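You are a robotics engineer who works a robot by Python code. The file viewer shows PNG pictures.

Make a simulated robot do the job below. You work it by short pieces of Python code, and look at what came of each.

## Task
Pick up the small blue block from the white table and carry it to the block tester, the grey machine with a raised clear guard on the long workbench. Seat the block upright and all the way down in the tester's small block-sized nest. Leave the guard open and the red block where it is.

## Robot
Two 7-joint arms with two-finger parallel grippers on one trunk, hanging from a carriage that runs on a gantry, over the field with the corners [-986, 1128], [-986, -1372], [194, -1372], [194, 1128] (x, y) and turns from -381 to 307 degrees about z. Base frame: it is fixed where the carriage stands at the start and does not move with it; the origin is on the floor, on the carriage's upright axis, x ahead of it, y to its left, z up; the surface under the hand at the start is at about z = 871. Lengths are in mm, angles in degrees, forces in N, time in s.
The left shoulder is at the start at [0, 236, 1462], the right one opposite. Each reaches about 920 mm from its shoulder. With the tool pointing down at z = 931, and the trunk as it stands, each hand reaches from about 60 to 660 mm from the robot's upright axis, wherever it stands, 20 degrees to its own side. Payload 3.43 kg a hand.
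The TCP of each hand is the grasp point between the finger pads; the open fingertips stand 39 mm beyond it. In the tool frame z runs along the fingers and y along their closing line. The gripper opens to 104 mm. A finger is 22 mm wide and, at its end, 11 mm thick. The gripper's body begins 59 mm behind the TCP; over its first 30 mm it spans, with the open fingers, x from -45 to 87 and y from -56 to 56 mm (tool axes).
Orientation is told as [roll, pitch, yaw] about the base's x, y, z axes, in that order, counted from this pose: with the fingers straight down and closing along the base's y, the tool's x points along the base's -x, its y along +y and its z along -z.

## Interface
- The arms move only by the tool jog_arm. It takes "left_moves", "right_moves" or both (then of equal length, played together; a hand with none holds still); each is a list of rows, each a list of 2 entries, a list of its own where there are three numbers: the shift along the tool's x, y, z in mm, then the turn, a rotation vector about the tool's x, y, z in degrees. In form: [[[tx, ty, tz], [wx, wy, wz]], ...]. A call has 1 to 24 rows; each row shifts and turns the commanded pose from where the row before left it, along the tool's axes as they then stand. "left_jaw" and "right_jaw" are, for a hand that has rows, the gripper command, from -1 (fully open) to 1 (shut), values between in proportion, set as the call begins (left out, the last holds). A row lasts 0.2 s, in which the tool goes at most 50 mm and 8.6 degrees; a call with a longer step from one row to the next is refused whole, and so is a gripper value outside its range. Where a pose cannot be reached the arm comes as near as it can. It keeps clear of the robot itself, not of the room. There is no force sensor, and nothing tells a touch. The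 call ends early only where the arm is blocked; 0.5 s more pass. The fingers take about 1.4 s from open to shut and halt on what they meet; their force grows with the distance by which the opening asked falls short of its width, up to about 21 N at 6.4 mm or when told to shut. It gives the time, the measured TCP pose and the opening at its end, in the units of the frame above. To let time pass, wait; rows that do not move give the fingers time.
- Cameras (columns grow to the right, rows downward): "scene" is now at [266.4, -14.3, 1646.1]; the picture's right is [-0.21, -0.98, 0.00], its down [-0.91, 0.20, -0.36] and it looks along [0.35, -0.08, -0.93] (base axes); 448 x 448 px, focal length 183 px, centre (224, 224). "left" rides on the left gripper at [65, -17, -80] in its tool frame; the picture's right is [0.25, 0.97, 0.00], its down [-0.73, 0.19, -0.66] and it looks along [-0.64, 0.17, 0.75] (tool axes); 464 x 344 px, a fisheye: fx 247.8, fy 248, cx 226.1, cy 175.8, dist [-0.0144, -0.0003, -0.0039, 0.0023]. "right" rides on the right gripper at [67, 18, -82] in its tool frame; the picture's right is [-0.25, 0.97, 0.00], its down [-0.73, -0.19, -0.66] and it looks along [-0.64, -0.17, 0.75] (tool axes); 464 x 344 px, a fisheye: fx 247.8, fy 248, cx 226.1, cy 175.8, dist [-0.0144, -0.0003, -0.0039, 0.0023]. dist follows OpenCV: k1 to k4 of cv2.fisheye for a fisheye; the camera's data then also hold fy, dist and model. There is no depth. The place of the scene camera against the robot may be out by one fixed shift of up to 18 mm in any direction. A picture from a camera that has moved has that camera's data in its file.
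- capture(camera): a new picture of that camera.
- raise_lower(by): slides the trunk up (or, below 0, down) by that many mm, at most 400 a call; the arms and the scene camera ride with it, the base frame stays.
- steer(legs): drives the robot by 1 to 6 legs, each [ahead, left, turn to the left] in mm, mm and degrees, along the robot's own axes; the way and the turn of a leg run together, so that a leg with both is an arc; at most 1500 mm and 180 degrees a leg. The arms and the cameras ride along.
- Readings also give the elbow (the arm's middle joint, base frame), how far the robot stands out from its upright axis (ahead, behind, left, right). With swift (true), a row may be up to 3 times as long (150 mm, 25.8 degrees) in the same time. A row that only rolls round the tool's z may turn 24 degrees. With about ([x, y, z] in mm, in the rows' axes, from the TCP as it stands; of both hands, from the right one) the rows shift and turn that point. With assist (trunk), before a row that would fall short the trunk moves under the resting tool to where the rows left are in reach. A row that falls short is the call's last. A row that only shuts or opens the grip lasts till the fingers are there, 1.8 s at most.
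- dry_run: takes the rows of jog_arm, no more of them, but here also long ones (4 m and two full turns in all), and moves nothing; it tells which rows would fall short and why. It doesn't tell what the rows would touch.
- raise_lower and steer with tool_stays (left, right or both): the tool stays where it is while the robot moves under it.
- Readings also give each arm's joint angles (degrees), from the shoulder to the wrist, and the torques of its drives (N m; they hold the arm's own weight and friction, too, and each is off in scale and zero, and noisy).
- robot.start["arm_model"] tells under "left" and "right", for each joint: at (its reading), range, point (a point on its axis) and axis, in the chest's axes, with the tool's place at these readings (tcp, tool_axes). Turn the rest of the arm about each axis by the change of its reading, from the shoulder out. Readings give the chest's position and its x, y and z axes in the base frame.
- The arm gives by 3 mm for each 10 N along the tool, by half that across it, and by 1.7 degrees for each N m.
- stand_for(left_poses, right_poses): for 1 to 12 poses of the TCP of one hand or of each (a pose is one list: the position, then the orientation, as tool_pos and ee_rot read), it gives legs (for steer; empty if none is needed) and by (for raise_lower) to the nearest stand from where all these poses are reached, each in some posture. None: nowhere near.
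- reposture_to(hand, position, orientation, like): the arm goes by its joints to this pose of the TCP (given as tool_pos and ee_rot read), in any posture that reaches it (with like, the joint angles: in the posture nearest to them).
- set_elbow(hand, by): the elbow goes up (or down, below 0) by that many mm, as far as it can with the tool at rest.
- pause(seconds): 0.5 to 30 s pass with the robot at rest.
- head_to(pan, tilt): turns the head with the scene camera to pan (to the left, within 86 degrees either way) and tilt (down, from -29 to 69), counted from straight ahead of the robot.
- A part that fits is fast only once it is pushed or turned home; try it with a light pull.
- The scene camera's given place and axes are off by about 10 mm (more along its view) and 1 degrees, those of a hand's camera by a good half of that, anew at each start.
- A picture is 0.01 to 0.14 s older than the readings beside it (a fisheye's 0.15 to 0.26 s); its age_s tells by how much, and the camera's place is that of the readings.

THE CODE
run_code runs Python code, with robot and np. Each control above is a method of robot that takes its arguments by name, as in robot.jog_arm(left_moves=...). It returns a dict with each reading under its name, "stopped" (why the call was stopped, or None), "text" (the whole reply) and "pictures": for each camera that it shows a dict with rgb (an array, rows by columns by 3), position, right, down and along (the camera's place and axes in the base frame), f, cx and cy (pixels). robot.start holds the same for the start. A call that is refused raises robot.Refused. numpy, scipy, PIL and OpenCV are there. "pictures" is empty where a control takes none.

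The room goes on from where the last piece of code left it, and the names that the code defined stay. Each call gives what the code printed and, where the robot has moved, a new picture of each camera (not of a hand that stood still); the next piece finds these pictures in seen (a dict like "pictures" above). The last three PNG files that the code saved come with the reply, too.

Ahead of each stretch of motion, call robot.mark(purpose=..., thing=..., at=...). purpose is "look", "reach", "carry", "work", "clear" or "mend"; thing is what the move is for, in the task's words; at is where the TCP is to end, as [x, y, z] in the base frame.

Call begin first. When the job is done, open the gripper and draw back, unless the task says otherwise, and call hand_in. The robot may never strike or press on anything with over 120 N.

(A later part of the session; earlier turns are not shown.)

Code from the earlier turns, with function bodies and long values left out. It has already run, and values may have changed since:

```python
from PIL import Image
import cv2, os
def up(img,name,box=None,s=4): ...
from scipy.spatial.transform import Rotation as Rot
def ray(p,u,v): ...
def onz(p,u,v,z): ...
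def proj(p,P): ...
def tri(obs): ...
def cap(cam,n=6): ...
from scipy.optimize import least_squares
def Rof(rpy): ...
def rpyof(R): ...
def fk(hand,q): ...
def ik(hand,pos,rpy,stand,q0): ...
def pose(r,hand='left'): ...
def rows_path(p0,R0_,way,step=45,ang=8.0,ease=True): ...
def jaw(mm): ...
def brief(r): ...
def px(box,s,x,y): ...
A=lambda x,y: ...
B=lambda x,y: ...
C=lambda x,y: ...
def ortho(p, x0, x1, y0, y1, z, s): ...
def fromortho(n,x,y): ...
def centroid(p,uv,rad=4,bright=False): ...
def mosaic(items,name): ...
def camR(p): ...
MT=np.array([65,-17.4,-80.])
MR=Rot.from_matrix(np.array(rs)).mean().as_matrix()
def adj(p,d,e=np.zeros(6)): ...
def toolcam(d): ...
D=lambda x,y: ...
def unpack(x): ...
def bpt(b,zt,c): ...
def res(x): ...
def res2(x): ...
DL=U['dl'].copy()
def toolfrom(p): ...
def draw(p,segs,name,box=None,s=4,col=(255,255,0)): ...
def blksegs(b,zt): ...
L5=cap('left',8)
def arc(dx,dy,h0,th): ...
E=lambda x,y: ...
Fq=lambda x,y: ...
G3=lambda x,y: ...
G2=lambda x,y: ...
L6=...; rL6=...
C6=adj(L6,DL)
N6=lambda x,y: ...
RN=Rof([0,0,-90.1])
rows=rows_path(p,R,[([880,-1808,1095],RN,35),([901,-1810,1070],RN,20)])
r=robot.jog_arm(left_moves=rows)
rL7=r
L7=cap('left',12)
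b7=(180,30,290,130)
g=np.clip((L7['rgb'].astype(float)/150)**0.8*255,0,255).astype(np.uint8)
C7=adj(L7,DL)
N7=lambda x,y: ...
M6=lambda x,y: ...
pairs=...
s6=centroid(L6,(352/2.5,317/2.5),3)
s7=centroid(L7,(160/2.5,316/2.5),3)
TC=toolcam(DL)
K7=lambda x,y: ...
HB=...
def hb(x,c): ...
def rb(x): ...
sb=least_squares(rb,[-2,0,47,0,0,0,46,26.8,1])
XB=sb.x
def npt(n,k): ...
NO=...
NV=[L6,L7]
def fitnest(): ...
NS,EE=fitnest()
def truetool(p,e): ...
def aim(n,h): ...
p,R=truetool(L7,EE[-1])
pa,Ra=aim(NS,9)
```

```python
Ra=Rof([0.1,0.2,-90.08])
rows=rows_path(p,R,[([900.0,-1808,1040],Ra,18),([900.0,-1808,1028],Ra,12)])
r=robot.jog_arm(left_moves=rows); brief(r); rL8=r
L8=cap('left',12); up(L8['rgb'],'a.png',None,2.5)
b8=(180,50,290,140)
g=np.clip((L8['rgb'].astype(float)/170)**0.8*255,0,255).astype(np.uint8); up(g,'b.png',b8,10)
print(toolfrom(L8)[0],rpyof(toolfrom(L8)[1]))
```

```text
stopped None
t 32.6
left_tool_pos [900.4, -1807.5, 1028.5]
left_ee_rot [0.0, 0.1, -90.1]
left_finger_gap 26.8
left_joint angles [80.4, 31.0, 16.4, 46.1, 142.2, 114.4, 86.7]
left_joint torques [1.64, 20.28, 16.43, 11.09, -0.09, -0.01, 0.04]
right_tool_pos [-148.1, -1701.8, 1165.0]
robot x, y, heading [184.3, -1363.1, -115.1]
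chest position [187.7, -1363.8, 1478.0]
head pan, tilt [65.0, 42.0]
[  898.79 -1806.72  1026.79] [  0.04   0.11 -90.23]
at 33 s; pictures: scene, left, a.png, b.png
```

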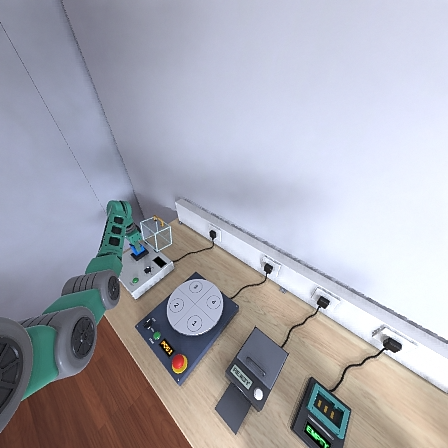

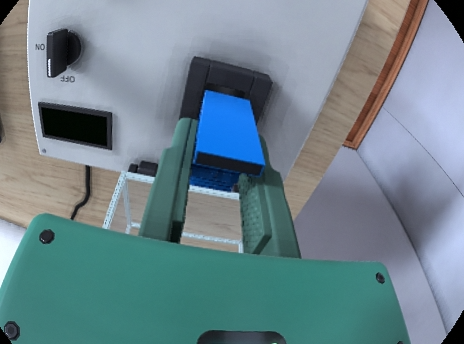

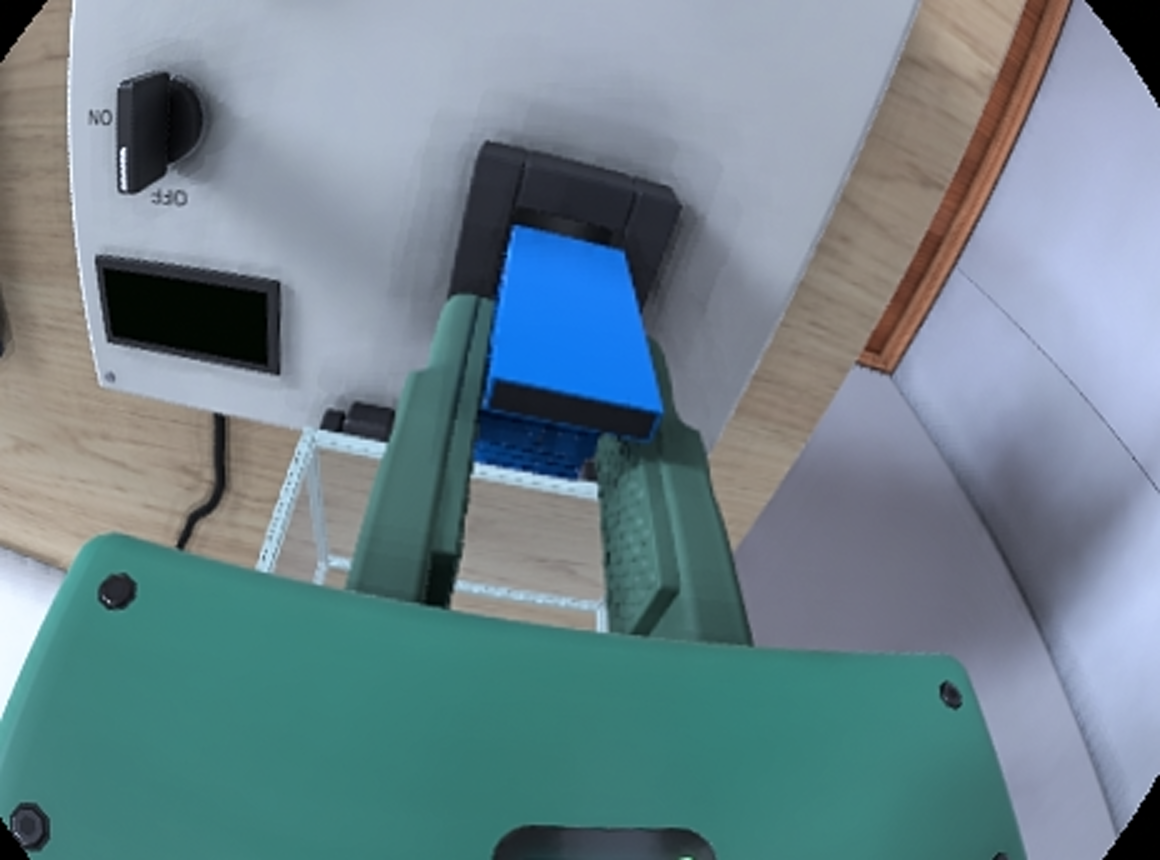

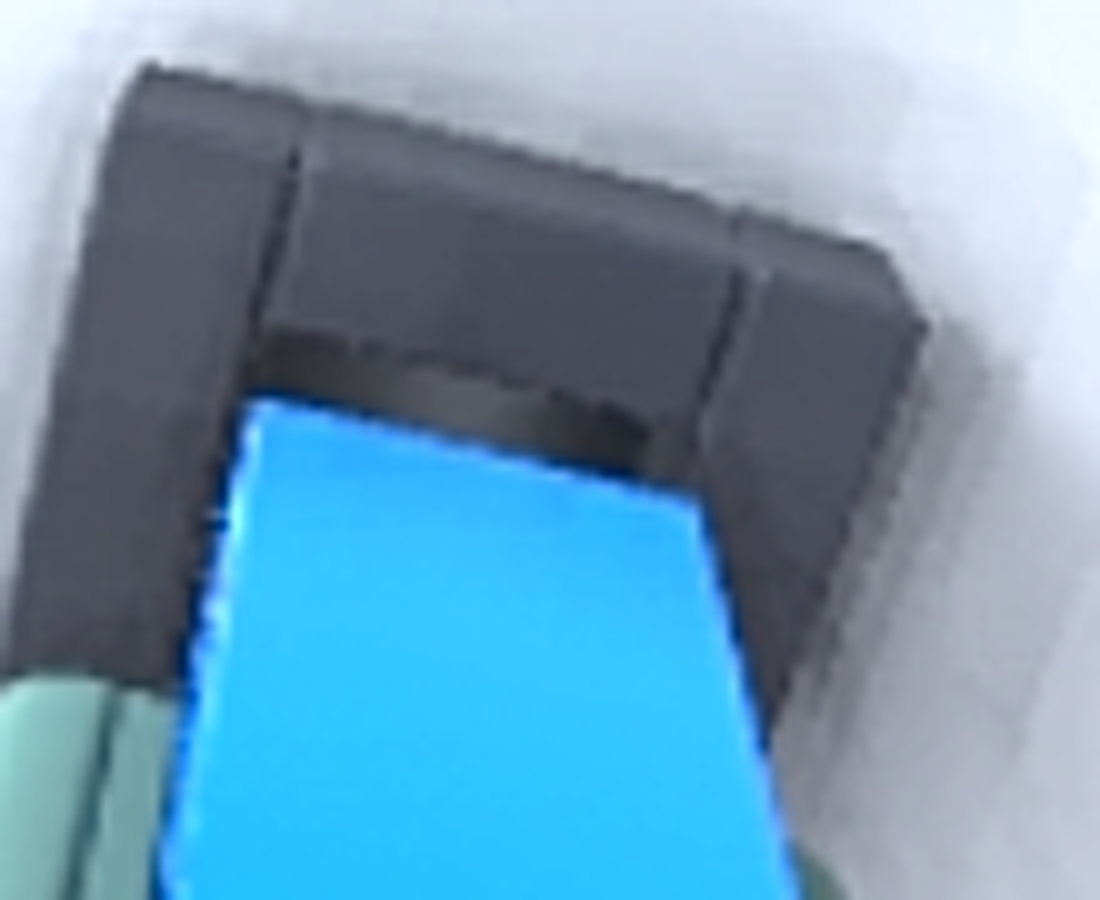

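```python
N8=lambda x,y:px(b8,10,x,y)
NO[2]=dict(iFL=N8(256,322),iFR=N8(700,425),oFR=N8(932,326),bFL=N8(148,60),bFR=N8(886,250),oFL=N8(116,116))
NV=[L6,L7,L8]; NR=[rL6,rL7,rL8]
CMD=[np.array([901,-1810,1070])-toolfrom(L6)[0], np.array([900,-1808,1028])-np.array([900.09,-1809.27,1069.93])]
scr=[centroid(L6,(352/2.5,317/2.5),3),centroid(L7,(160/2.5,316/2.5),3),centroid(L8,(109/2.5,377/2.5),3)]
def rn(x):
    n=x[:9]; e=x[9:27].reshape(-1,6); o=[]; tp=[]
    for i,p in enumerate(NV):
        c=adj(p,DL,e[i])
        for k,uv in NO[i].items(): o+=list((proj(c,npt(n,k))[0]-uv)/.45)
        o+=list((proj(c,np.r_[x[27:29],n[4]+.7])[0]-scr[i])/.6)
        tp.append(truetool(p,e[i])[0])
    for i in range(3): o+=list((tp[i]-NR[i]['left_tool_pos'])/.9)
    o+=list((tp[1]-tp[0]-CMD[0])/.9)+list((tp[2]-tp[1]-CMD[1])/.5)
    return np.r_[o,(e/[.9,.9,.9,.1,.1,.1]).ravel()]
s=least_squares(rn,np.r_[NS,np.zeros(18),742,-1881],loss='soft_l1')
NS=s.x[:9]; EE=s.x[9:27].reshape(-1,6)
print('nest',NS,'\nsd',np.sqrt(np.diag(np.linalg.inv(s.jac.T@s.jac)))[:9],'\ne',EE,'\nres',s.fun.round(1))
p,R=truetool(L8,EE[-1]); print('now',p,rpyof(R)); pa,Ra=aim(NS,0); print('aim at rim',pa,rpyof(Ra))
C8=adj(L8,DL,EE[-1])
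segs=[(npt(NS,a_),npt(NS,b_)) for a_,b_ in (('iFL','iFR'),('iFL','iBL'),('iFR','iBR'),('oFL','oFR'),('oFL','oBL'),('oFR','oBR'),('bFL','bFR'))]
segs+=[(p+R@hb(XB,a_),p+R@hb(XB,b_)) for a_,b_ in (((1,-1,0),(1,1,0)),((1,-1,0),(1,-1,64.5)),((1,1,0),(1,1,64.5)))]
C8g=dict(C8); C8g['rgb']=g; draw(C8g,segs,'a.png',(185,52,280,115),12,(255,0,0))
for c in ((1,-1,0),(1,1,0),(-1,-1,0),(-1,1,0)): print(c,p+R@hb(XB,c))
for k in ('iFL','iFR','iBL','iBR'): print(k,npt(NS,k))
```

```text
nest [  899.09 -1808.21    -0.03   974.16   958.34    28.11    47.59    50.79
    69.92] 
sd [0.76 1.   0.21 2.34 2.45 0.48 0.65 0.66 0.83] 
e [[-0.14  1.49  0.4   0.05 -0.08  0.02]
 [-0.68 -0.03  0.18 -0.04  0.03 -0.02]
 [ 0.39 -0.47  0.85 -0.01  0.    0.01]] 
res [-0.1 -0.8  0.5 -0.2  0.2  1.4  0.7  0.2  0.4  0.3 -2.8  0.  -0.2 -0.2
 -0.7 -0.3 -0.  -0.9  1.6  0.9  0.4 -0.4  0.2  0.2  0.5 -0.1  1.5  1.2
 -0.8 -0.2  0.1 -0.6 -0.3  0.5 -0.6  0.1 -0.5  0.2  1.1  0.2 -0.1  1.
 -1.3 -1.2 -0.5  0.2 -0.3 -0.5  0.5  0.   0.3 -0.4  0.5  0.2  0.1  1.
 -1.6 -0.9 -1.3  0.3 -0.9 -1.7 -0.1 -0.2 -0.4  0.1 -1.2 -0.2  1.7  0.4
  0.5 -0.8  0.2 -0.8 -0.   0.2 -0.4  0.3 -0.2  0.4 -0.5  0.9 -0.1  0.
  0.1]
now [  899.19 -1807.2   1027.65] [  0.03   0.1  -90.21]
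aim at rim [  898.86 -1805.85  1019.96] [  0.2    0.41 -90.17]
(1, -1, 0) [  885.71 -1786.57   981.78]
(1, 1, 0) [  912.91 -1786.61   981.7 ]
(-1, -1, 0) [  885.66 -1833.02   982.03]
(-1, 1, 0) [  912.86 -1833.05   981.95]
iFL [  885.05 -1784.41   974.16]
iFR [  913.15 -1784.43   974.16]
iBL [  885.02 -1832.     974.16]
iBR [  913.12 -1832.02   974.16]
at 33 s; pictures: a.png
```

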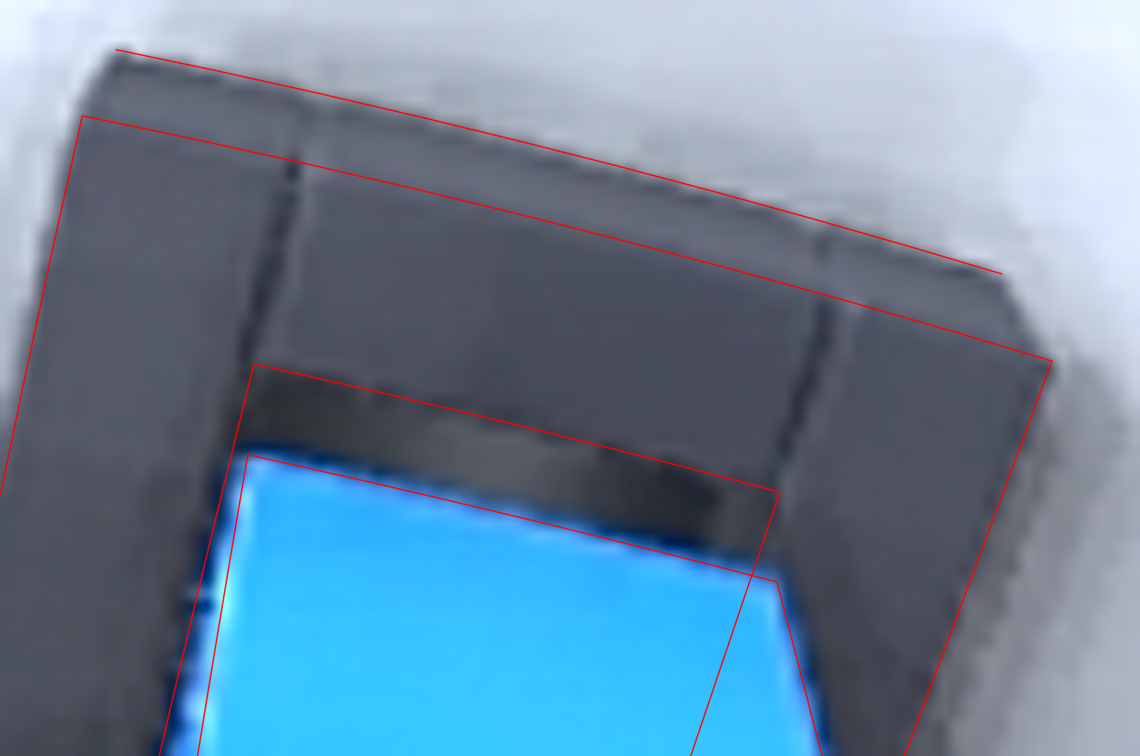

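```python
from scipy.ndimage import map_coordinates, gaussian_filter
def patch(c,P,half,s):
    t=np.arange(-half,half+1e-6,1/s); X,Y=np.meshgrid(t,t)
    uv=proj(c,np.stack([P[0]+X.ravel(),P[1]+Y.ravel(),np.full(X.size,P[2])],1))
    g=c['rgb'].astype(float); ok=(uv[:,0]>1).all()and(uv[:,0]<462).all()and(uv[:,1]>1).all()and(uv[:,1]<342).all()
    ch=[map_coordinates(g[...,k],[uv[:,1],uv[:,0]],order=3).reshape(X.shape) for k in range(3)]
    bad=((ch[1]-ch[0])>14).mean()>0.01 or ((ch[2]-ch[0])>45).any()
    im=np.mean(ch,0); return (gaussian_filter(im,.6*s)-gaussian_filter(im,3*s)).astype(np.float32), ok and not bad
def match(ca,cb,P,half=9,srch=3,s=3):
    a,oa=patch(ca,P,half+srch,s); b,ob=patch(cb,P,half+srch,s)
    if not(oa and ob): return None
    k=srch*s; m=cv2.matchTemplate(b,a[k:-k,k:-k],cv2.TM_CCOEFF_NORMED); i,j=np.unravel_index(m.argmax(),m.shape)
    if min(i,j)==0 or max(i,j)==2*k or m[i,j]<.8: return None
    w=m[i-1:i+2,j-1:j+2].astype(float); gr=np.array([w[1,2]-w[1,0],w[2,1]-w[0,1]])/2
    H=np.array([[w[1,2]+w[1,0]-2*w[1,1],(w[2,2]+w[0,0]-w[0,2]-w[2,0])/4],[0,w[2,1]+w[0,1]-2*w[1,1]]]); H[1,0]=H[0,1]
    ev=np.linalg.eigvalsh(-H)
    if ev[0]<0.12*ev[1]: return None
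    d=(np.array([j-k,i-k])-np.linalg.solve(H,gr))/s
    return d,m[i,j]
CC=[adj(p,DL,EE[i]) for i,p in enumerate(NV)]
print('bench z',tri([(CC[0],140/2.5,343/2.5),(CC[1],5/2.5,347/2.5)]), tri([(CC[0],345/2.5,460/2.5),(CC[1],222/2.5,463/2.5),(CC[2],193/2.5,515/2.5)]))
for nm,uv in dict(ON=(171,86),OFF=(231,155),scr=(160,316),d1=(160,205),d2=(325,225),d3=(320,307),d4=(163,283)).items(): print(nm,onz(CC[1],uv[0]/2.5,uv[1]/2.5,958.3))
Image.fromarray(np.hstack([ortho(c,680,1060,-2060,-1700,895,1.3) for c in CC])).save('a.png')
```

```text
bench z (array([  609.4 , -1927.98,   943.53]), [array([ 0. , -0.3]), array([-0. ,  0.3])]) (array([  730.91, -2029.71,   897.36]), [array([ 0.3, -0.5]), array([-1. ,  0.9]), array([ 0.8, -0.4])])
ON [  751.96 -1778.79   958.3 ]
OFF [  780.09 -1803.98   958.3 ]
scr [  743.4 -1879.    958.3]
d1 [  747.54 -1827.06   958.3 ]
d2 [  820.04 -1826.54   958.3 ]
d3 [  820.3  -1861.39   958.3 ]
d4 [  746.8  -1862.28   958.3 ]
at 33 s; pictures: a.png
```

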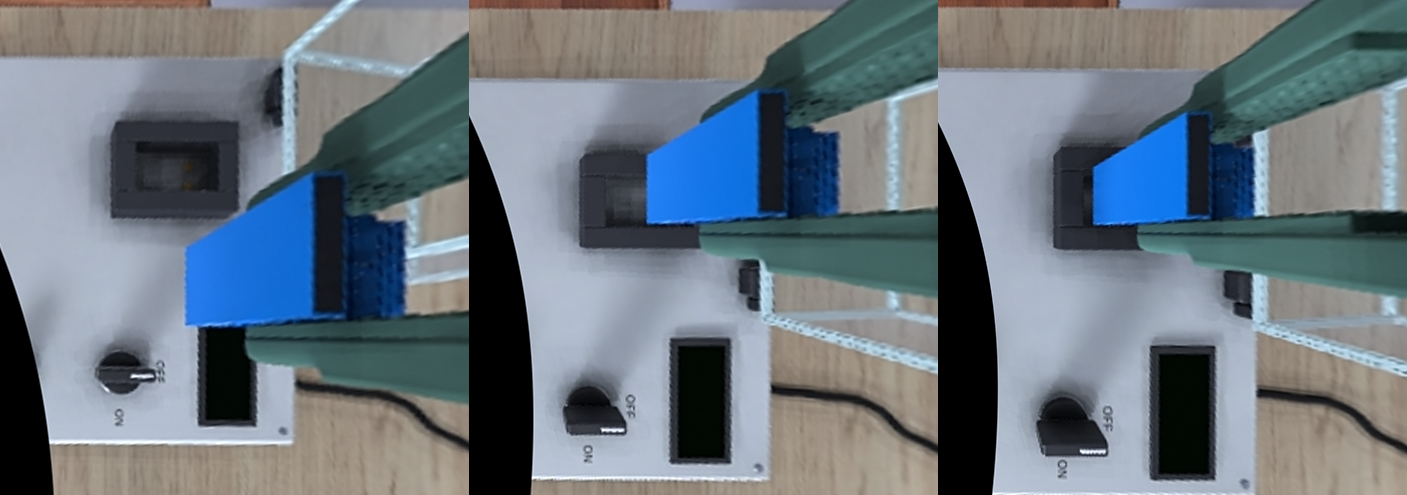

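```python
PM=[]  # (plane, {view:uv})
for P,half in (((752,-1778.8,958.3),8),((780,-1805,958.3),6),((743.4,-1879,958.3),4)):
    P=np.array(P); o={1:proj(CC[1],P)[0]}
    for j in (0,2):
        m=match(CC[1],CC[j],P,half)
        if m: o[j]=proj(CC[j],P+np.r_[m[0],0])[0]
    print(P,{k:v for k,v in o.items()})
    if len(o)>1: PM.append((0,P,o))
for x in list(range(640,800,16))+[1010,1025]:
    for y in range(-2090,-1740,16):
        P=np.array([x,y,895.]); o={1:proj(CC[1],P)[0]}
        if 690<x<1000 and y>-1945: continue
        if x<690 and y>-1975: continue
        for j in (0,2):
            m=match(CC[1],CC[j],P,13,4,2)
            if m: o[j]=proj(CC[j],P+np.r_[m[0],0])[0]
        if len(o)>1: PM.append((1,P,o))
print(len(PM),[ (tuple(P[:2]),sorted(o)) for _,P,o in PM])
def edgepts(c,a,b,n=14,rng=2.5,sign=0,chan=None,t0=.08,t1=.92):
    g=c['rgb'].astype(float); g=g.mean(2) if chan is None else g@np.array(chan)
    out=[]
    for t in np.linspace(t0,t1,n):
        P=a+(b-a)*t; uv=proj(c,[P,P+(b-a)*.01]); d=uv[1]-uv[0]; d/=np.linalg.norm(d); nn=np.array([-d[1],d[0]])
        if not(4<uv[0,0]<459 and 4<uv[0,1]<339): continue
        ss=np.arange(-rng-1,rng+1.01,.1); pr=np.mean([map_coordinates(g,(uv[0]+k*d+ss[:,None]*nn)[:,::-1].T,order=3) for k in (-1,-.5,0,.5,1)],0)
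        gr=gaussian_filter(pr,4,order=1); gr=np.abs(gr) if sign==0 else gr*sign
        i=gr[10:-10].argmax()+10
        if i in (10,len(ss)-11): continue
        out.append((uv[0]+ss[i]*nn,nn,t,ss[i],gr[i]*10))
    return out
# model edges
def model(x):
    n=x[:9]; q=x[27:37]; a=np.radians(n[2]); Rz=Rot.from_euler('z',a).as_matrix()
    W=lambda X,Y,Z:np.r_[n[:2],0]+Rz@np.array([X-899,Y+1808,Z])
    E={k:(npt(n,k[0]+k[1:3]),npt(n,k[0]+k[3:5])) for k in ('iFLFR','iFLBL','iFRBR','iBLBR','oFLBL','oFRBR','oBLBR','bFLFR','bFLBL','oFLFR')}
    zb=n[4]
    E['tL']=(W(q[0],-1870,zb-.7),W(q[0],-1750,zb-.7)); E['tR']=(W(q[1],-1840,zb-.7),W(q[1],-1750,zb-.7))
    E['dF']=(W(q[3],q[5],zb+q[7]),W(q[4],q[5],zb+q[7])); E['dB']=(W(q[3],q[6],zb+q[7]),W(q[4],q[6],zb+q[7]))
    E['dL']=(W(q[3],q[5],zb+q[7]),W(q[3],q[6],zb+q[7])); E['dR']=(W(q[4],q[5],zb+q[7]),W(q[4],q[6],zb+q[7]))
    return E
xm=np.r_[NS,EE.ravel(),737.5,962,0,752,816,-1829,-1858,2,895,0]
E0=model(xm)
for i,c in enumerate(CC): draw(c,list(E0.values()),'abc'[i]+'.png',(20,10,400,190),3.2,(255,0,0))
```

```text
[  752.  -1778.8   958.3] {1: array([68.44, 34.41]), 0: array([159.47,  43.19])}
[  780.  -1805.    958.3] {1: array([92.26, 63.04]), 2: array([67.57, 80.73])}
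[  743.4 -1879.    958.3] {1: array([ 64. , 126.4]), 0: array([140.08, 126.59]), 2: array([ 43.61, 150.59])}
27 [((np.float64(752.0), np.float64(-1778.8)), [0, 1]), ((np.float64(780.0), np.float64(-1805.0)), [1, 2]), ((np.float64(743.4), np.float64(-1879.0)), [0, 1, 2]), ((np.float64(640.0), np.float64(-2010.0)), [0, 1, 2]), ((np.float64(640.0), np.float64(-1994.0)), [0, 1, 2]), ((np.float64(640.0), np.float64(-1978.0)), [0, 1, 2]), ((np.float64(656.0), np.float64(-2058.0)), [1, 2]), ((np.float64(656.0), np.float64(-1994.0)), [0, 1, 2]), ((np.float64(656.0), np.float64(-1978.0)), [0, 1, 2]), ((np.float64(672.0), np.float64(-2090.0)), [0, 1]), ((np.float64(672.0), np.float64(-2058.0)), [0, 1]), ((np.float64(672.0), np.float64(-2042.0)), [1, 2]), ((np.float64(688.0), np.float64(-2074.0)), [0, 1]), ((np.float64(704.0), np.float64(-2042.0)), [0, 1, 2]), ((np.float64(704.0), np.float64(-2026.0)), [1, 2]), ((np.float64(704.0), np.float64(-2010.0)), [0, 1, 2]), ((np.float64(704.0), np.float64(-1994.0)), [0, 1]), ((np.float64(704.0), np.float64(-1962.0)), [0, 1]), ((np.float64(720.0), np.float64(-2010.0)), [0, 1, 2]), ((np.float64(720.0), np.float64(-1994.0)), [0, 1, 2]), ((np.float64(720.0), np.float64(-1978.0)), [0, 1]), ((np.float64(736.0), np.float64(-1994.0)), [1, 2]), ((np.float64(736.0), np.float64(-1978.0)), [1, 2]), ((np.float64(736.0), np.float64(-1962.0)), [1, 2]), ((np.float64(752.0), np.float64(-2042.0)), [1, 2]), ((np.float64(768.0), np.float64(-1994.0)), [1, 2]), ((np.float64(768.0), np.float64(-1978.0)), [1, 2])]
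at 33 s; pictures: a.png, b.png, c.png
```

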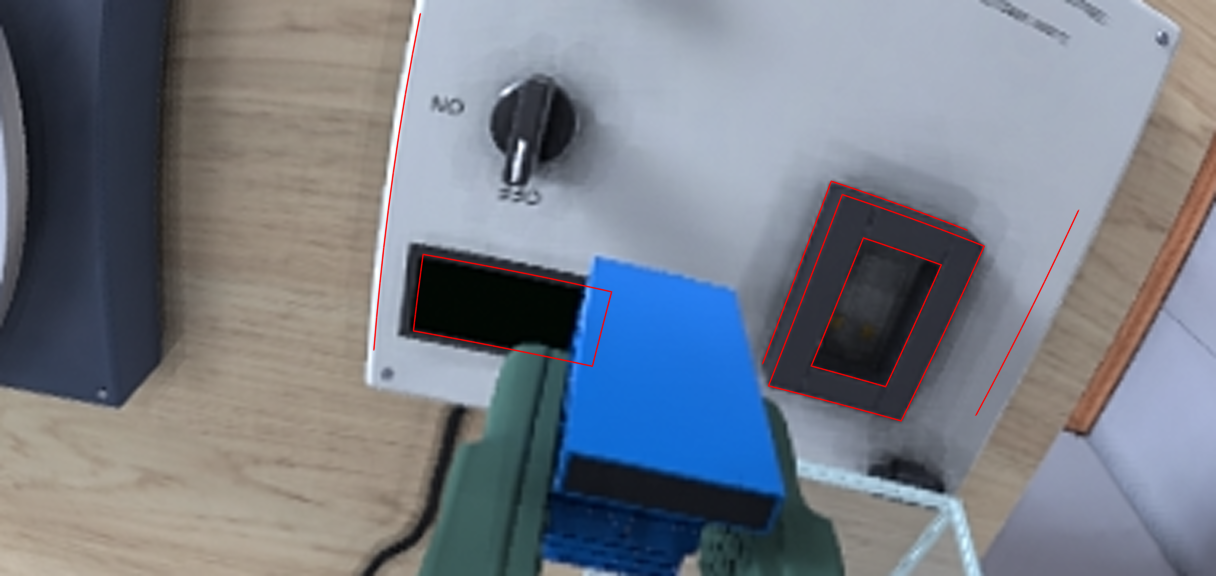

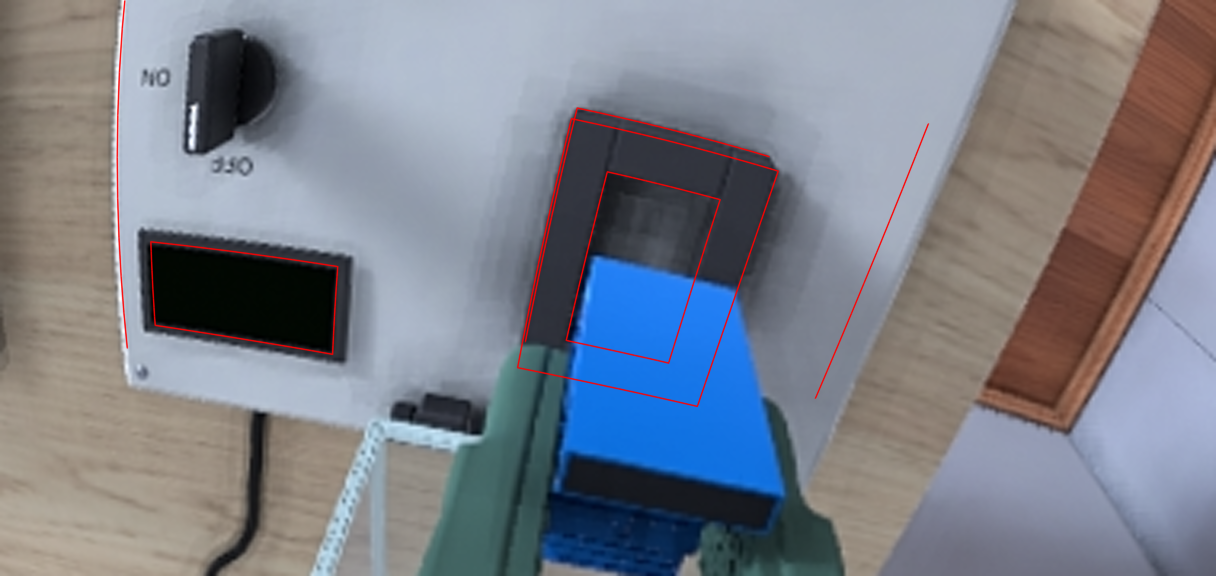

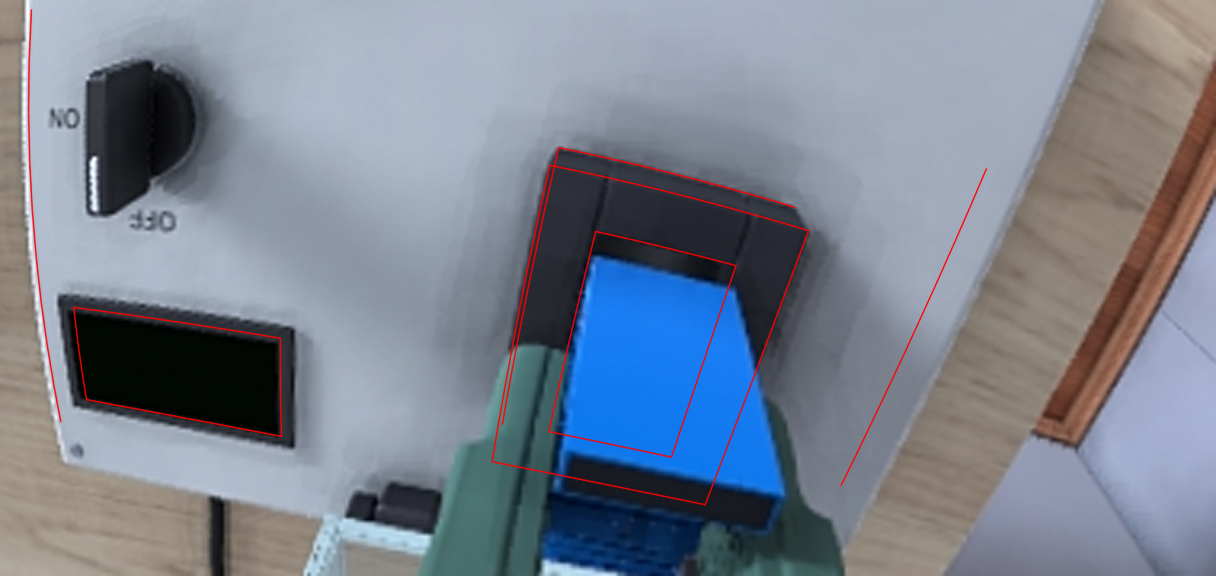

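```python
xm[27:29]=[735.3,972.5]
E0=model(xm)
use={0:dict(iBLBR=(.1,.9),iFRBR=(.1,.9),oFRBR=(.08,.92),oBLBR=(.1,.9),bFLFR=(.08,.92),bFLBL=(.08,.85),tL=(0,1),tR=(0,1),dF=(.05,.7),dB=(.05,.45),dL=(.15,.85)),
     1:dict(iFLFR=(.08,.45),iFLBL=(.06,.4),oFLBL=(.1,.85),oFRBR=(.05,.35),bFLFR=(.08,.92),tL=(0,.85),tR=(0,1),dF=(.05,.95),dB=(.05,.95),dL=(.15,.85),dR=(.15,.85)),
     2:dict(iFLFR=(.08,.85),oFLBL=(.08,.55),oFRBR=(.05,.4),bFLFR=(.08,.92),tL=(0,.85),tR=(0,1),dF=(.05,.95),dB=(.05,.95),dL=(.15,.85),dR=(.15,.85))}
EP=[]
for i,u in use.items():
    for k,(t0,t1) in u.items():
        ch=[-1,0,1] if k[0]=='t' else None
        e=edgepts(CC[i],*E0[k],n=10,rng=3.5 if k[0]=='t' else 1.6,chan=ch,t0=t0,t1=t1)
        print(i,k,len(e),np.round([a[3] for a in e],1))
        EP+=[(i,k)+a[:3] for a in e]
def rfull(x,sub=None):
    e=x[9:27].reshape(-1,6); dl=DL+x[37:43]; E=model(x); cs=[adj(p,dl,e[i]) for i,p in enumerate(NV)]; o=[]
    for i,k,uv,nn,t in EP:
        a,b=E[k]; w=proj(cs[i],[a+(b-a)*t,a+(b-a)*(t+.02)]); d=w[1]-w[0]; d/=np.linalg.norm(d)
        o.append(((w[0]-uv)@[-d[1],d[0]])/(.8 if k[0]=='t' else .45))
    for pl,P,ob in PM:
        z=x[4] if pl==0 else x[35]; Q=np.array([onz(cs[j],*uv,z) for j,uv in ob.items()]); o+=list(((Q-Q.mean(0))[:,:2]/(.25 if pl==0 else .7)).ravel())
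    for i in range(3):
        for k,uv in NO[i].items():
            if k[0]=='i' or k in('oFR',): o+=list((proj(cs[i],npt(x[:9],k))[0]-uv)/.6)
    tp=[truetool(p,e[i])[0] for i,p in enumerate(NV)]
    for i in range(3): o+=list((tp[i]-NR[i]['left_tool_pos'])/.9)
    o+=list((tp[1]-tp[0]-CMD[0])/.9)+list((tp[2]-tp[1]-CMD[1])/.5)
    return np.r_[o,(e/[.9,.9,.9,.1,.1,.1]).ravel(),x[29],x[36],x[37:43]/[.4,.8,1,.17,.15,.14]]
sf=least_squares(rfull,np.r_[xm,np.zeros(6)],loss='soft_l1',max_nfev=25)
xf=sf.x; NS2=xf[:9]; EE2=xf[9:27].reshape(-1,6); Cov=np.linalg.inv(sf.jac.T@sf.jac)
print('nest',NS2,'\nsd',np.sqrt(np.diag(Cov))[:9],'\ne',EE2,xf[27:],'rms',np.sqrt(np.mean(sf.fun**2)))
p,R=truetool(L8,EE2[-1]); print('now',p,rpyof(R)); print('aim',aim(NS2,0)[0])
```

```text
0 iBLBR 10 [ 0.2  0.3 -0.1  0.1 -0.2 -0.2  0.2  0.   0.3 -0.2]
0 iFRBR 10 [0.  0.1 0.1 0.1 0.1 0.1 0.3 0.2 0.2 0. ]
0 oFRBR 10 [-0.5 -0.4 -0.1 -0.3 -0.2 -0.3 -0.1  0.1 -0.3 -0.2]
0 oBLBR 10 [0.2 0.3 0.3 0.2 0.4 0.4 0.2 0.4 0.3 0.2]
0 bFLFR 10 [-0.1 -0.1 -0.4 -0.2 -0.1 -0.4 -0.1 -0.1 -0.2 -0.3]
0 bFLBL 10 [-0.1 -0.1  0.  -0.1 -0.1 -0.1  0.2  0.1  0.2  0.4]
0 tL 10 [-0.   1.  -0.7 -0.4 -0.6 -0.   1.6 -0.7 -0.3  1.8]
0 tR 10 [-0.   0.1  0.2 -0.   0.3  0.3  0.2  0.3  0.2  0.2]
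0 dF 10 [1.  1.  1.2 1.2 1.1 1.1 1.1 1.2 1.3 1.4]
0 dB 1 [-0.3]
0 dL 10 [1.3 1.3 1.2 1.  1.  1.  1.3 1.4 1.4 1.4]
1 iFLFR 10 [-0.1  0.   0.3  0.  -0.2 -0.4 -0.4 -0.3 -1.1  0.6]
1 iFLBL 10 [ 0.5 -0.2  0.9  0.9  0.7  0.1 -0.1 -0.8  1.1 -0.4]
1 oFLBL 10 [0.5 0.3 0.3 0.3 0.3 0.3 0.5 0.5 0.8 0.5]
1 oFRBR 2 [ 0.1 -1. ]
1 bFLFR 10 [-0.1 -0.4 -0.3 -0.5 -0.2 -0.4 -0.3 -0.3 -0.2 -0.2]
1 tL 10 [0.1 0.2 1.3 0.3 1.6 0.1 0.2 1.9 1.4 1.9]
1 tR 10 [-0.4 -0.7 -0.5 -0.2 -0.   0.1 -0.4 -0.2 -0.   0.3]
1 dF 10 [0.9 0.8 0.9 0.9 0.9 0.9 0.9 0.8 1.1 1. ]
1 dB 0 []
1 dL 10 [1.1 1.2 1.2 1.2 1.2 1.1 1.1 1.  1.  1.1]
1 dR 10 [ 0.2  0.2  0.3  0.3  0.3  0.3  0.2 -0.2 -0.1  0.1]
2 iFLFR 10 [-0.2 -0.5 -0.8 -0.8  0.8  0.5  0.6 -0.4 -0.1  0.3]
2 oFLBL 10 [0.8 0.8 0.9 1.2 0.6 1.  1.2 0.6 1.1 1.1]
2 oFRBR 10 [-0.6 -0.4 -0.4 -0.5  0.  -0.3 -0.4 -0.1  0.1 -0.2]
2 bFLFR 10 [-0.1 -0.2 -0.2  0.  -0.1  0.1  0.2 -0.1 -0.1  0.1]
2 tL 10 [-0.3 -0.3 -0.2  0.3 -0.3  0.3 -0.2 -0.1  0.4 -0. ]
2 tR 10 [0.2 0.1 0.2 0.3 0.2 0.1 0.5 0.3 0.4 0.5]
2 dF 6 [1.4 1.4 1.3 1.3 1.4 1.4]
2 dB 10 [-0.1  0.1  0.1 -0.1  0.2  0.   0.   0.   0.2  0.1]
2 dL 0 []
2 dR 10 [0.8 0.7 0.7 0.6 0.7 0.7 0.8 0.8 0.7 0.8]
nest [  898.91 -1808.39    -0.19   973.67   958.79    28.25    47.7     51.55
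    70.65] 
sd [0.98 1.32 0.2  2.18 2.21 0.4  0.49 0.56 0.76] 
e [[-0.16  1.56  0.22  0.02 -0.05  0.03]
 [-0.75 -0.05  0.62 -0.02  0.03 -0.01]
 [ 0.52 -0.48  0.52 -0.01  0.03  0.  ]] [  735.99   972.35     0.     750.82   816.01 -1830.23 -1857.73     2.1
   900.23    -0.      -0.      -0.       0.01    -0.01     0.01    -0.05] rms 0.5344177290541616
now [  899.28 -1807.21  1027.32] [  0.01   0.09 -90.22]
aim [  898.69 -1806.02  1019.47]
at 33 s; pictures: none, as the robot has not moved
```

```python
robot.mark(purpose='carry',thing='blue block',at=[899,-1806.6,1004])
p8=p.copy(); R8=R.copy()
rows=rows_path(p,R,[(p+[-0.25,0.55,-3],R,5),(p+[-0.25,0.55,-13],R,3.5)])
r=robot.jog_arm(left_moves=rows); brief(r); rL9=r
L9=cap('left',12)
g=np.clip((L9['rgb'].astype(float)/170)**0.8*255,0,255).astype(np.uint8)
print(toolfrom(L9)[0],rpyof(toolfrom(L9)[1]))
def camat(pic,pos,Rt):
    q=dict(pic); q['position']=pos+Rt@MT; q['right'],q['down'],q['along']=(Rt@MR).T; return adj(q,DL)
def overlay(pic,pos,Rt,name):
    c=camat(pic,pos,Rt); c['rgb']=np.clip((pic['rgb'].astype(float)/190)**0.8*255,0,255).astype(np.uint8)
    segs=[(npt(NS2,a_),npt(NS2,b_)) for a_,b_ in (('iFL','iFR'),('oFL','oFR'),('oFL','oBL'),('oFR','oBR'),('bFL','bFR'))]
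    segs+=[(pos+Rt@hb(XB,a_),pos+Rt@hb(XB,b_)) for a_,b_ in (((1,-1,0),(1,1,0)),((1,-1,0),(1,-1,64.5)),((1,1,0),(1,1,64.5)),((1,-1,64.5),(1,1,64.5)))]
    draw(c,segs,name,(175,55,290,185),9,(255,0,0))
p9=p8+[-0.25,0.55,-13]; overlay(L9,p9,R8,'a.png'); up(g,'b.png',b8,10)
```

```text
stopped None
t 33.8
left_tool_pos [899.3, -1807.2, 1016.0]
left_ee_rot [0.0, 0.1, -90.1]
left_finger_gap 26.8
left_joint angles [80.3, 31.3, 15.2, 45.4, 143.4, 112.1, 87.9]
left_joint torques [1.31, 20.13, 16.2, 10.98, 0.07, -0.05, 0.09]
right_tool_pos [-148.1, -1701.8, 1165.0]
robot x, y, heading [184.3, -1363.1, -115.1]
chest position [187.7, -1363.8, 1478.0]
head pan, tilt [65.0, 42.0]
[  898.73 -1808.55  1015.53] [  0.06   0.08 -90.22]
at 34 s; pictures: scene, left, a.png, b.png
```

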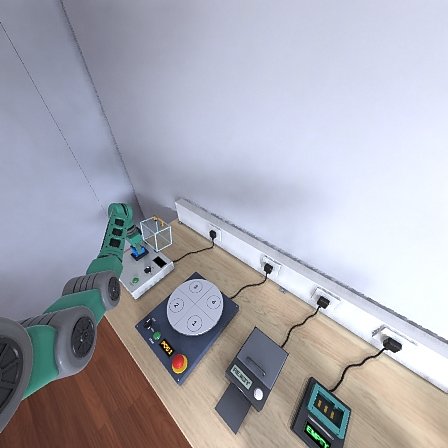

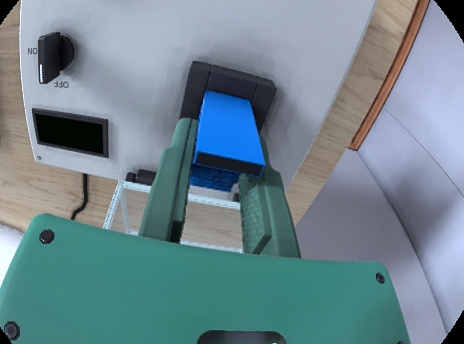

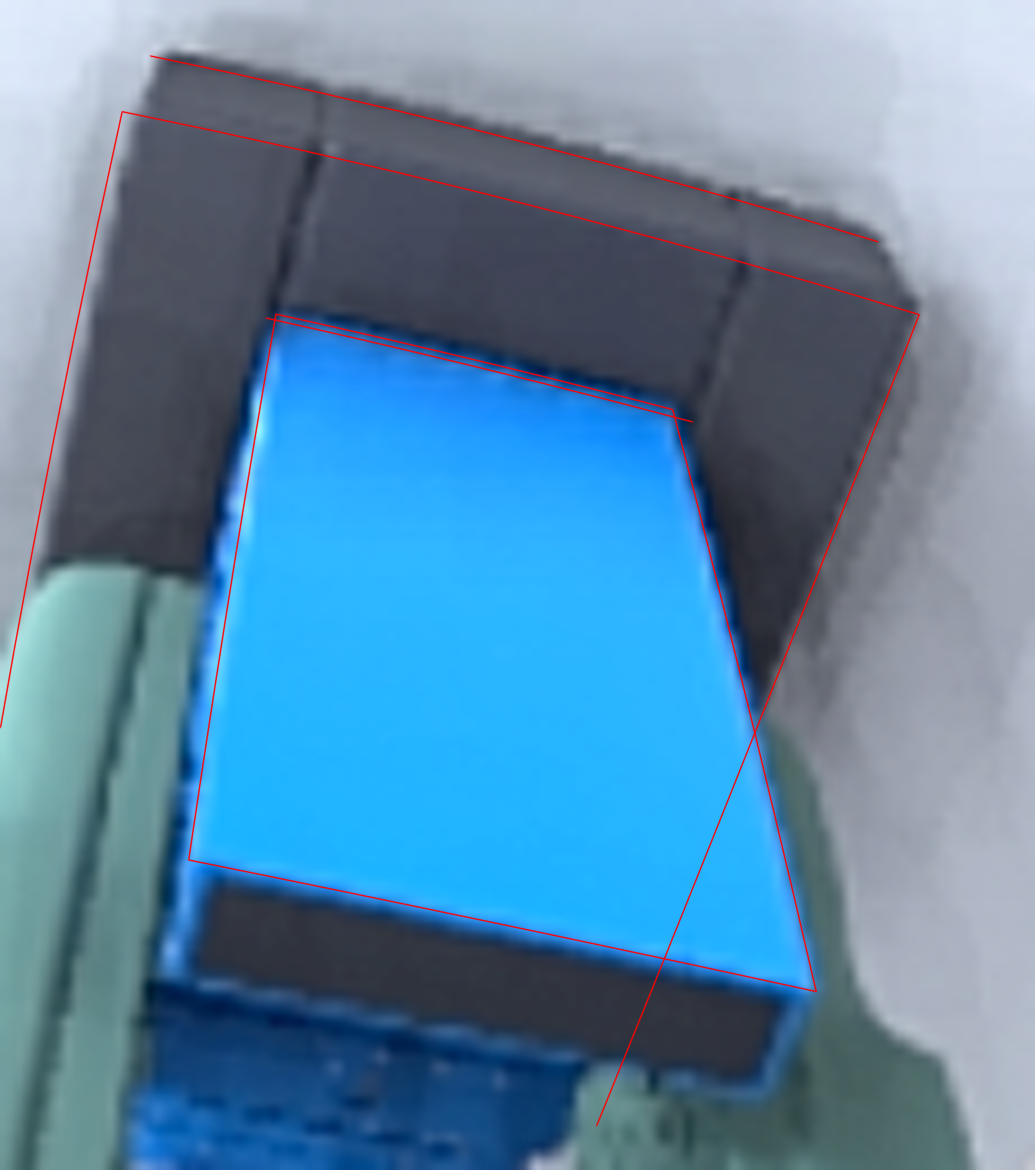

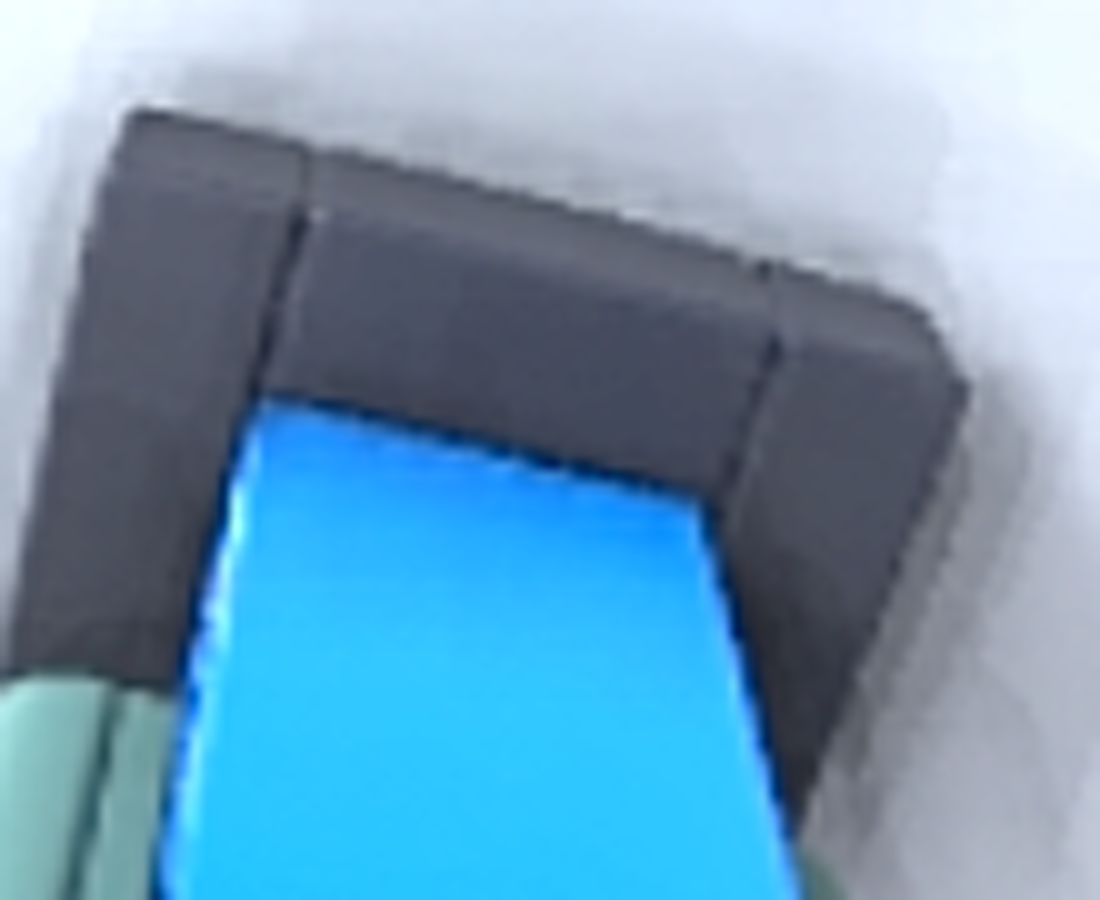

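```python
T0=np.array(rL9['left_joint torques']); down=0
for dz in (7,4,2.5,2):
    r=robot.jog_arm(left_moves=[[[0,0,dz/2],[0,0,0]]]*2); down+=dz
    T=np.array(r['left_joint torques']); print(down,r['stopped'],r['left_tool_pos'],r['left_ee_rot'],r['left_finger_gap'],(T-T0).round(2))
    if (T0-T)[1:4].sum()>4 or r['stopped']: break
rL10=r; L10=cap('left',12)
print(toolfrom(L10)[0],rpyof(toolfrom(L10)[1]))
overlay(L10,p9+[0,0,-down],R8,'a.png')
```

```text
7 None [898.7, -1807.1, 1008.0] [0.0, 0.1, -90.1] 26.8 [ 0.49  0.32 -0.06  0.18 -0.05 -0.13  0.02]
11 None [900.4, -1806.4, 1004.0] [0.0, 0.2, -90.1] 26.8 [-0.33  1.2  -0.05 -0.29 -0.1  -0.06  0.  ]
13.5 None [900.5, -1806.4, 1003.9] [0.0, 0.1, -90.1] 26.8 [ 0.25 -0.27 -2.02 -1.5   0.06 -0.64 -0.02]
15.5 None [900.8, -1806.5, 1003.9] [-0.1, 0.0, -90.1] 26.8 [-0.15 -1.48 -3.21 -2.43  0.09 -1.21  0.04]
[  900.22 -1807.13  1004.32] [ -0.17   0.02 -90.22]
at 36 s; pictures: scene, left, a.png
```

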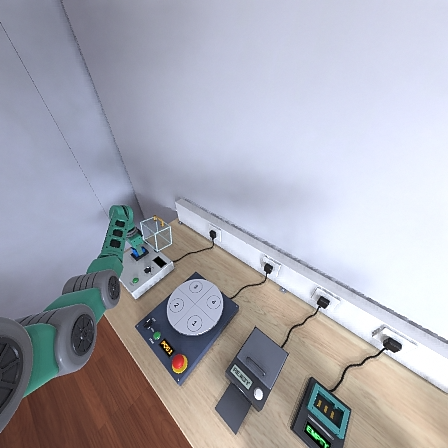

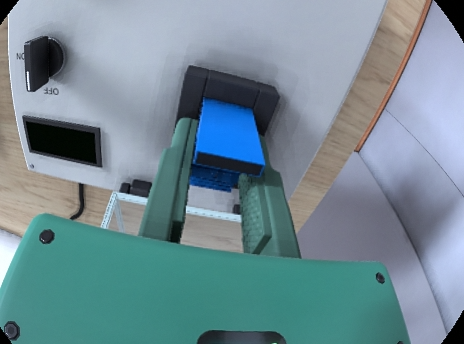

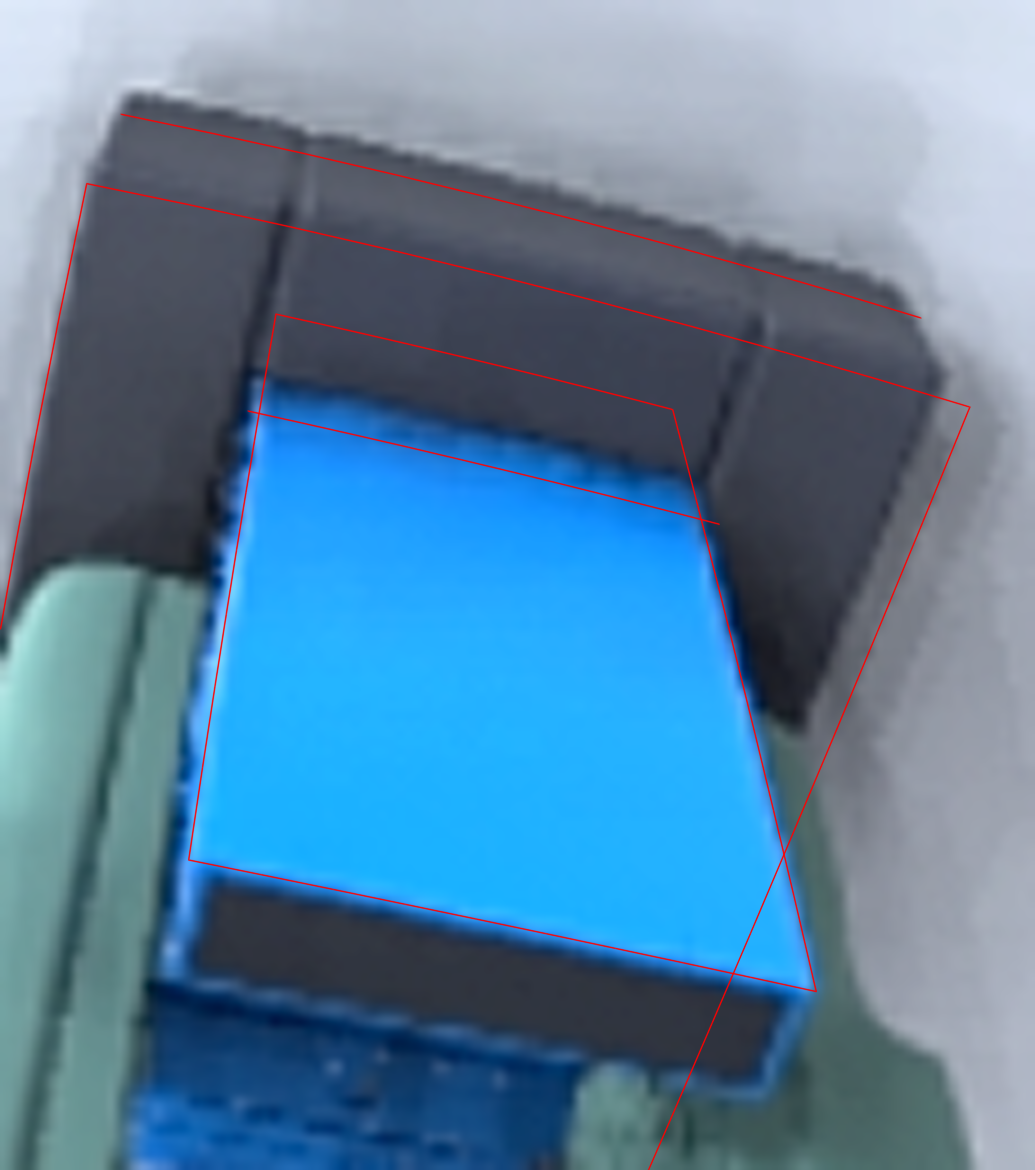

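```python
up(L5['rgb'],'a.png',(165,108,215,148),16)
for uv in ((197,120.6),(196,120.3)):
    d=ray(TC,*uv); o=TC['position']; P=o+d*(10.4-o[0])/d[0]; print('tip in tool',P,'-> z',1004-P[2])
overlay(L10,np.array([899.6,-1806.7,1003.8]),R8,'b.png')
```

```text
tip in tool [ 10.4  -14.35  23.92] -> z 980.0821704680731
tip in tool [ 10.4  -14.91  24.01] -> z 979.9850109871584
at 36 s; pictures: a.png, b.png
```

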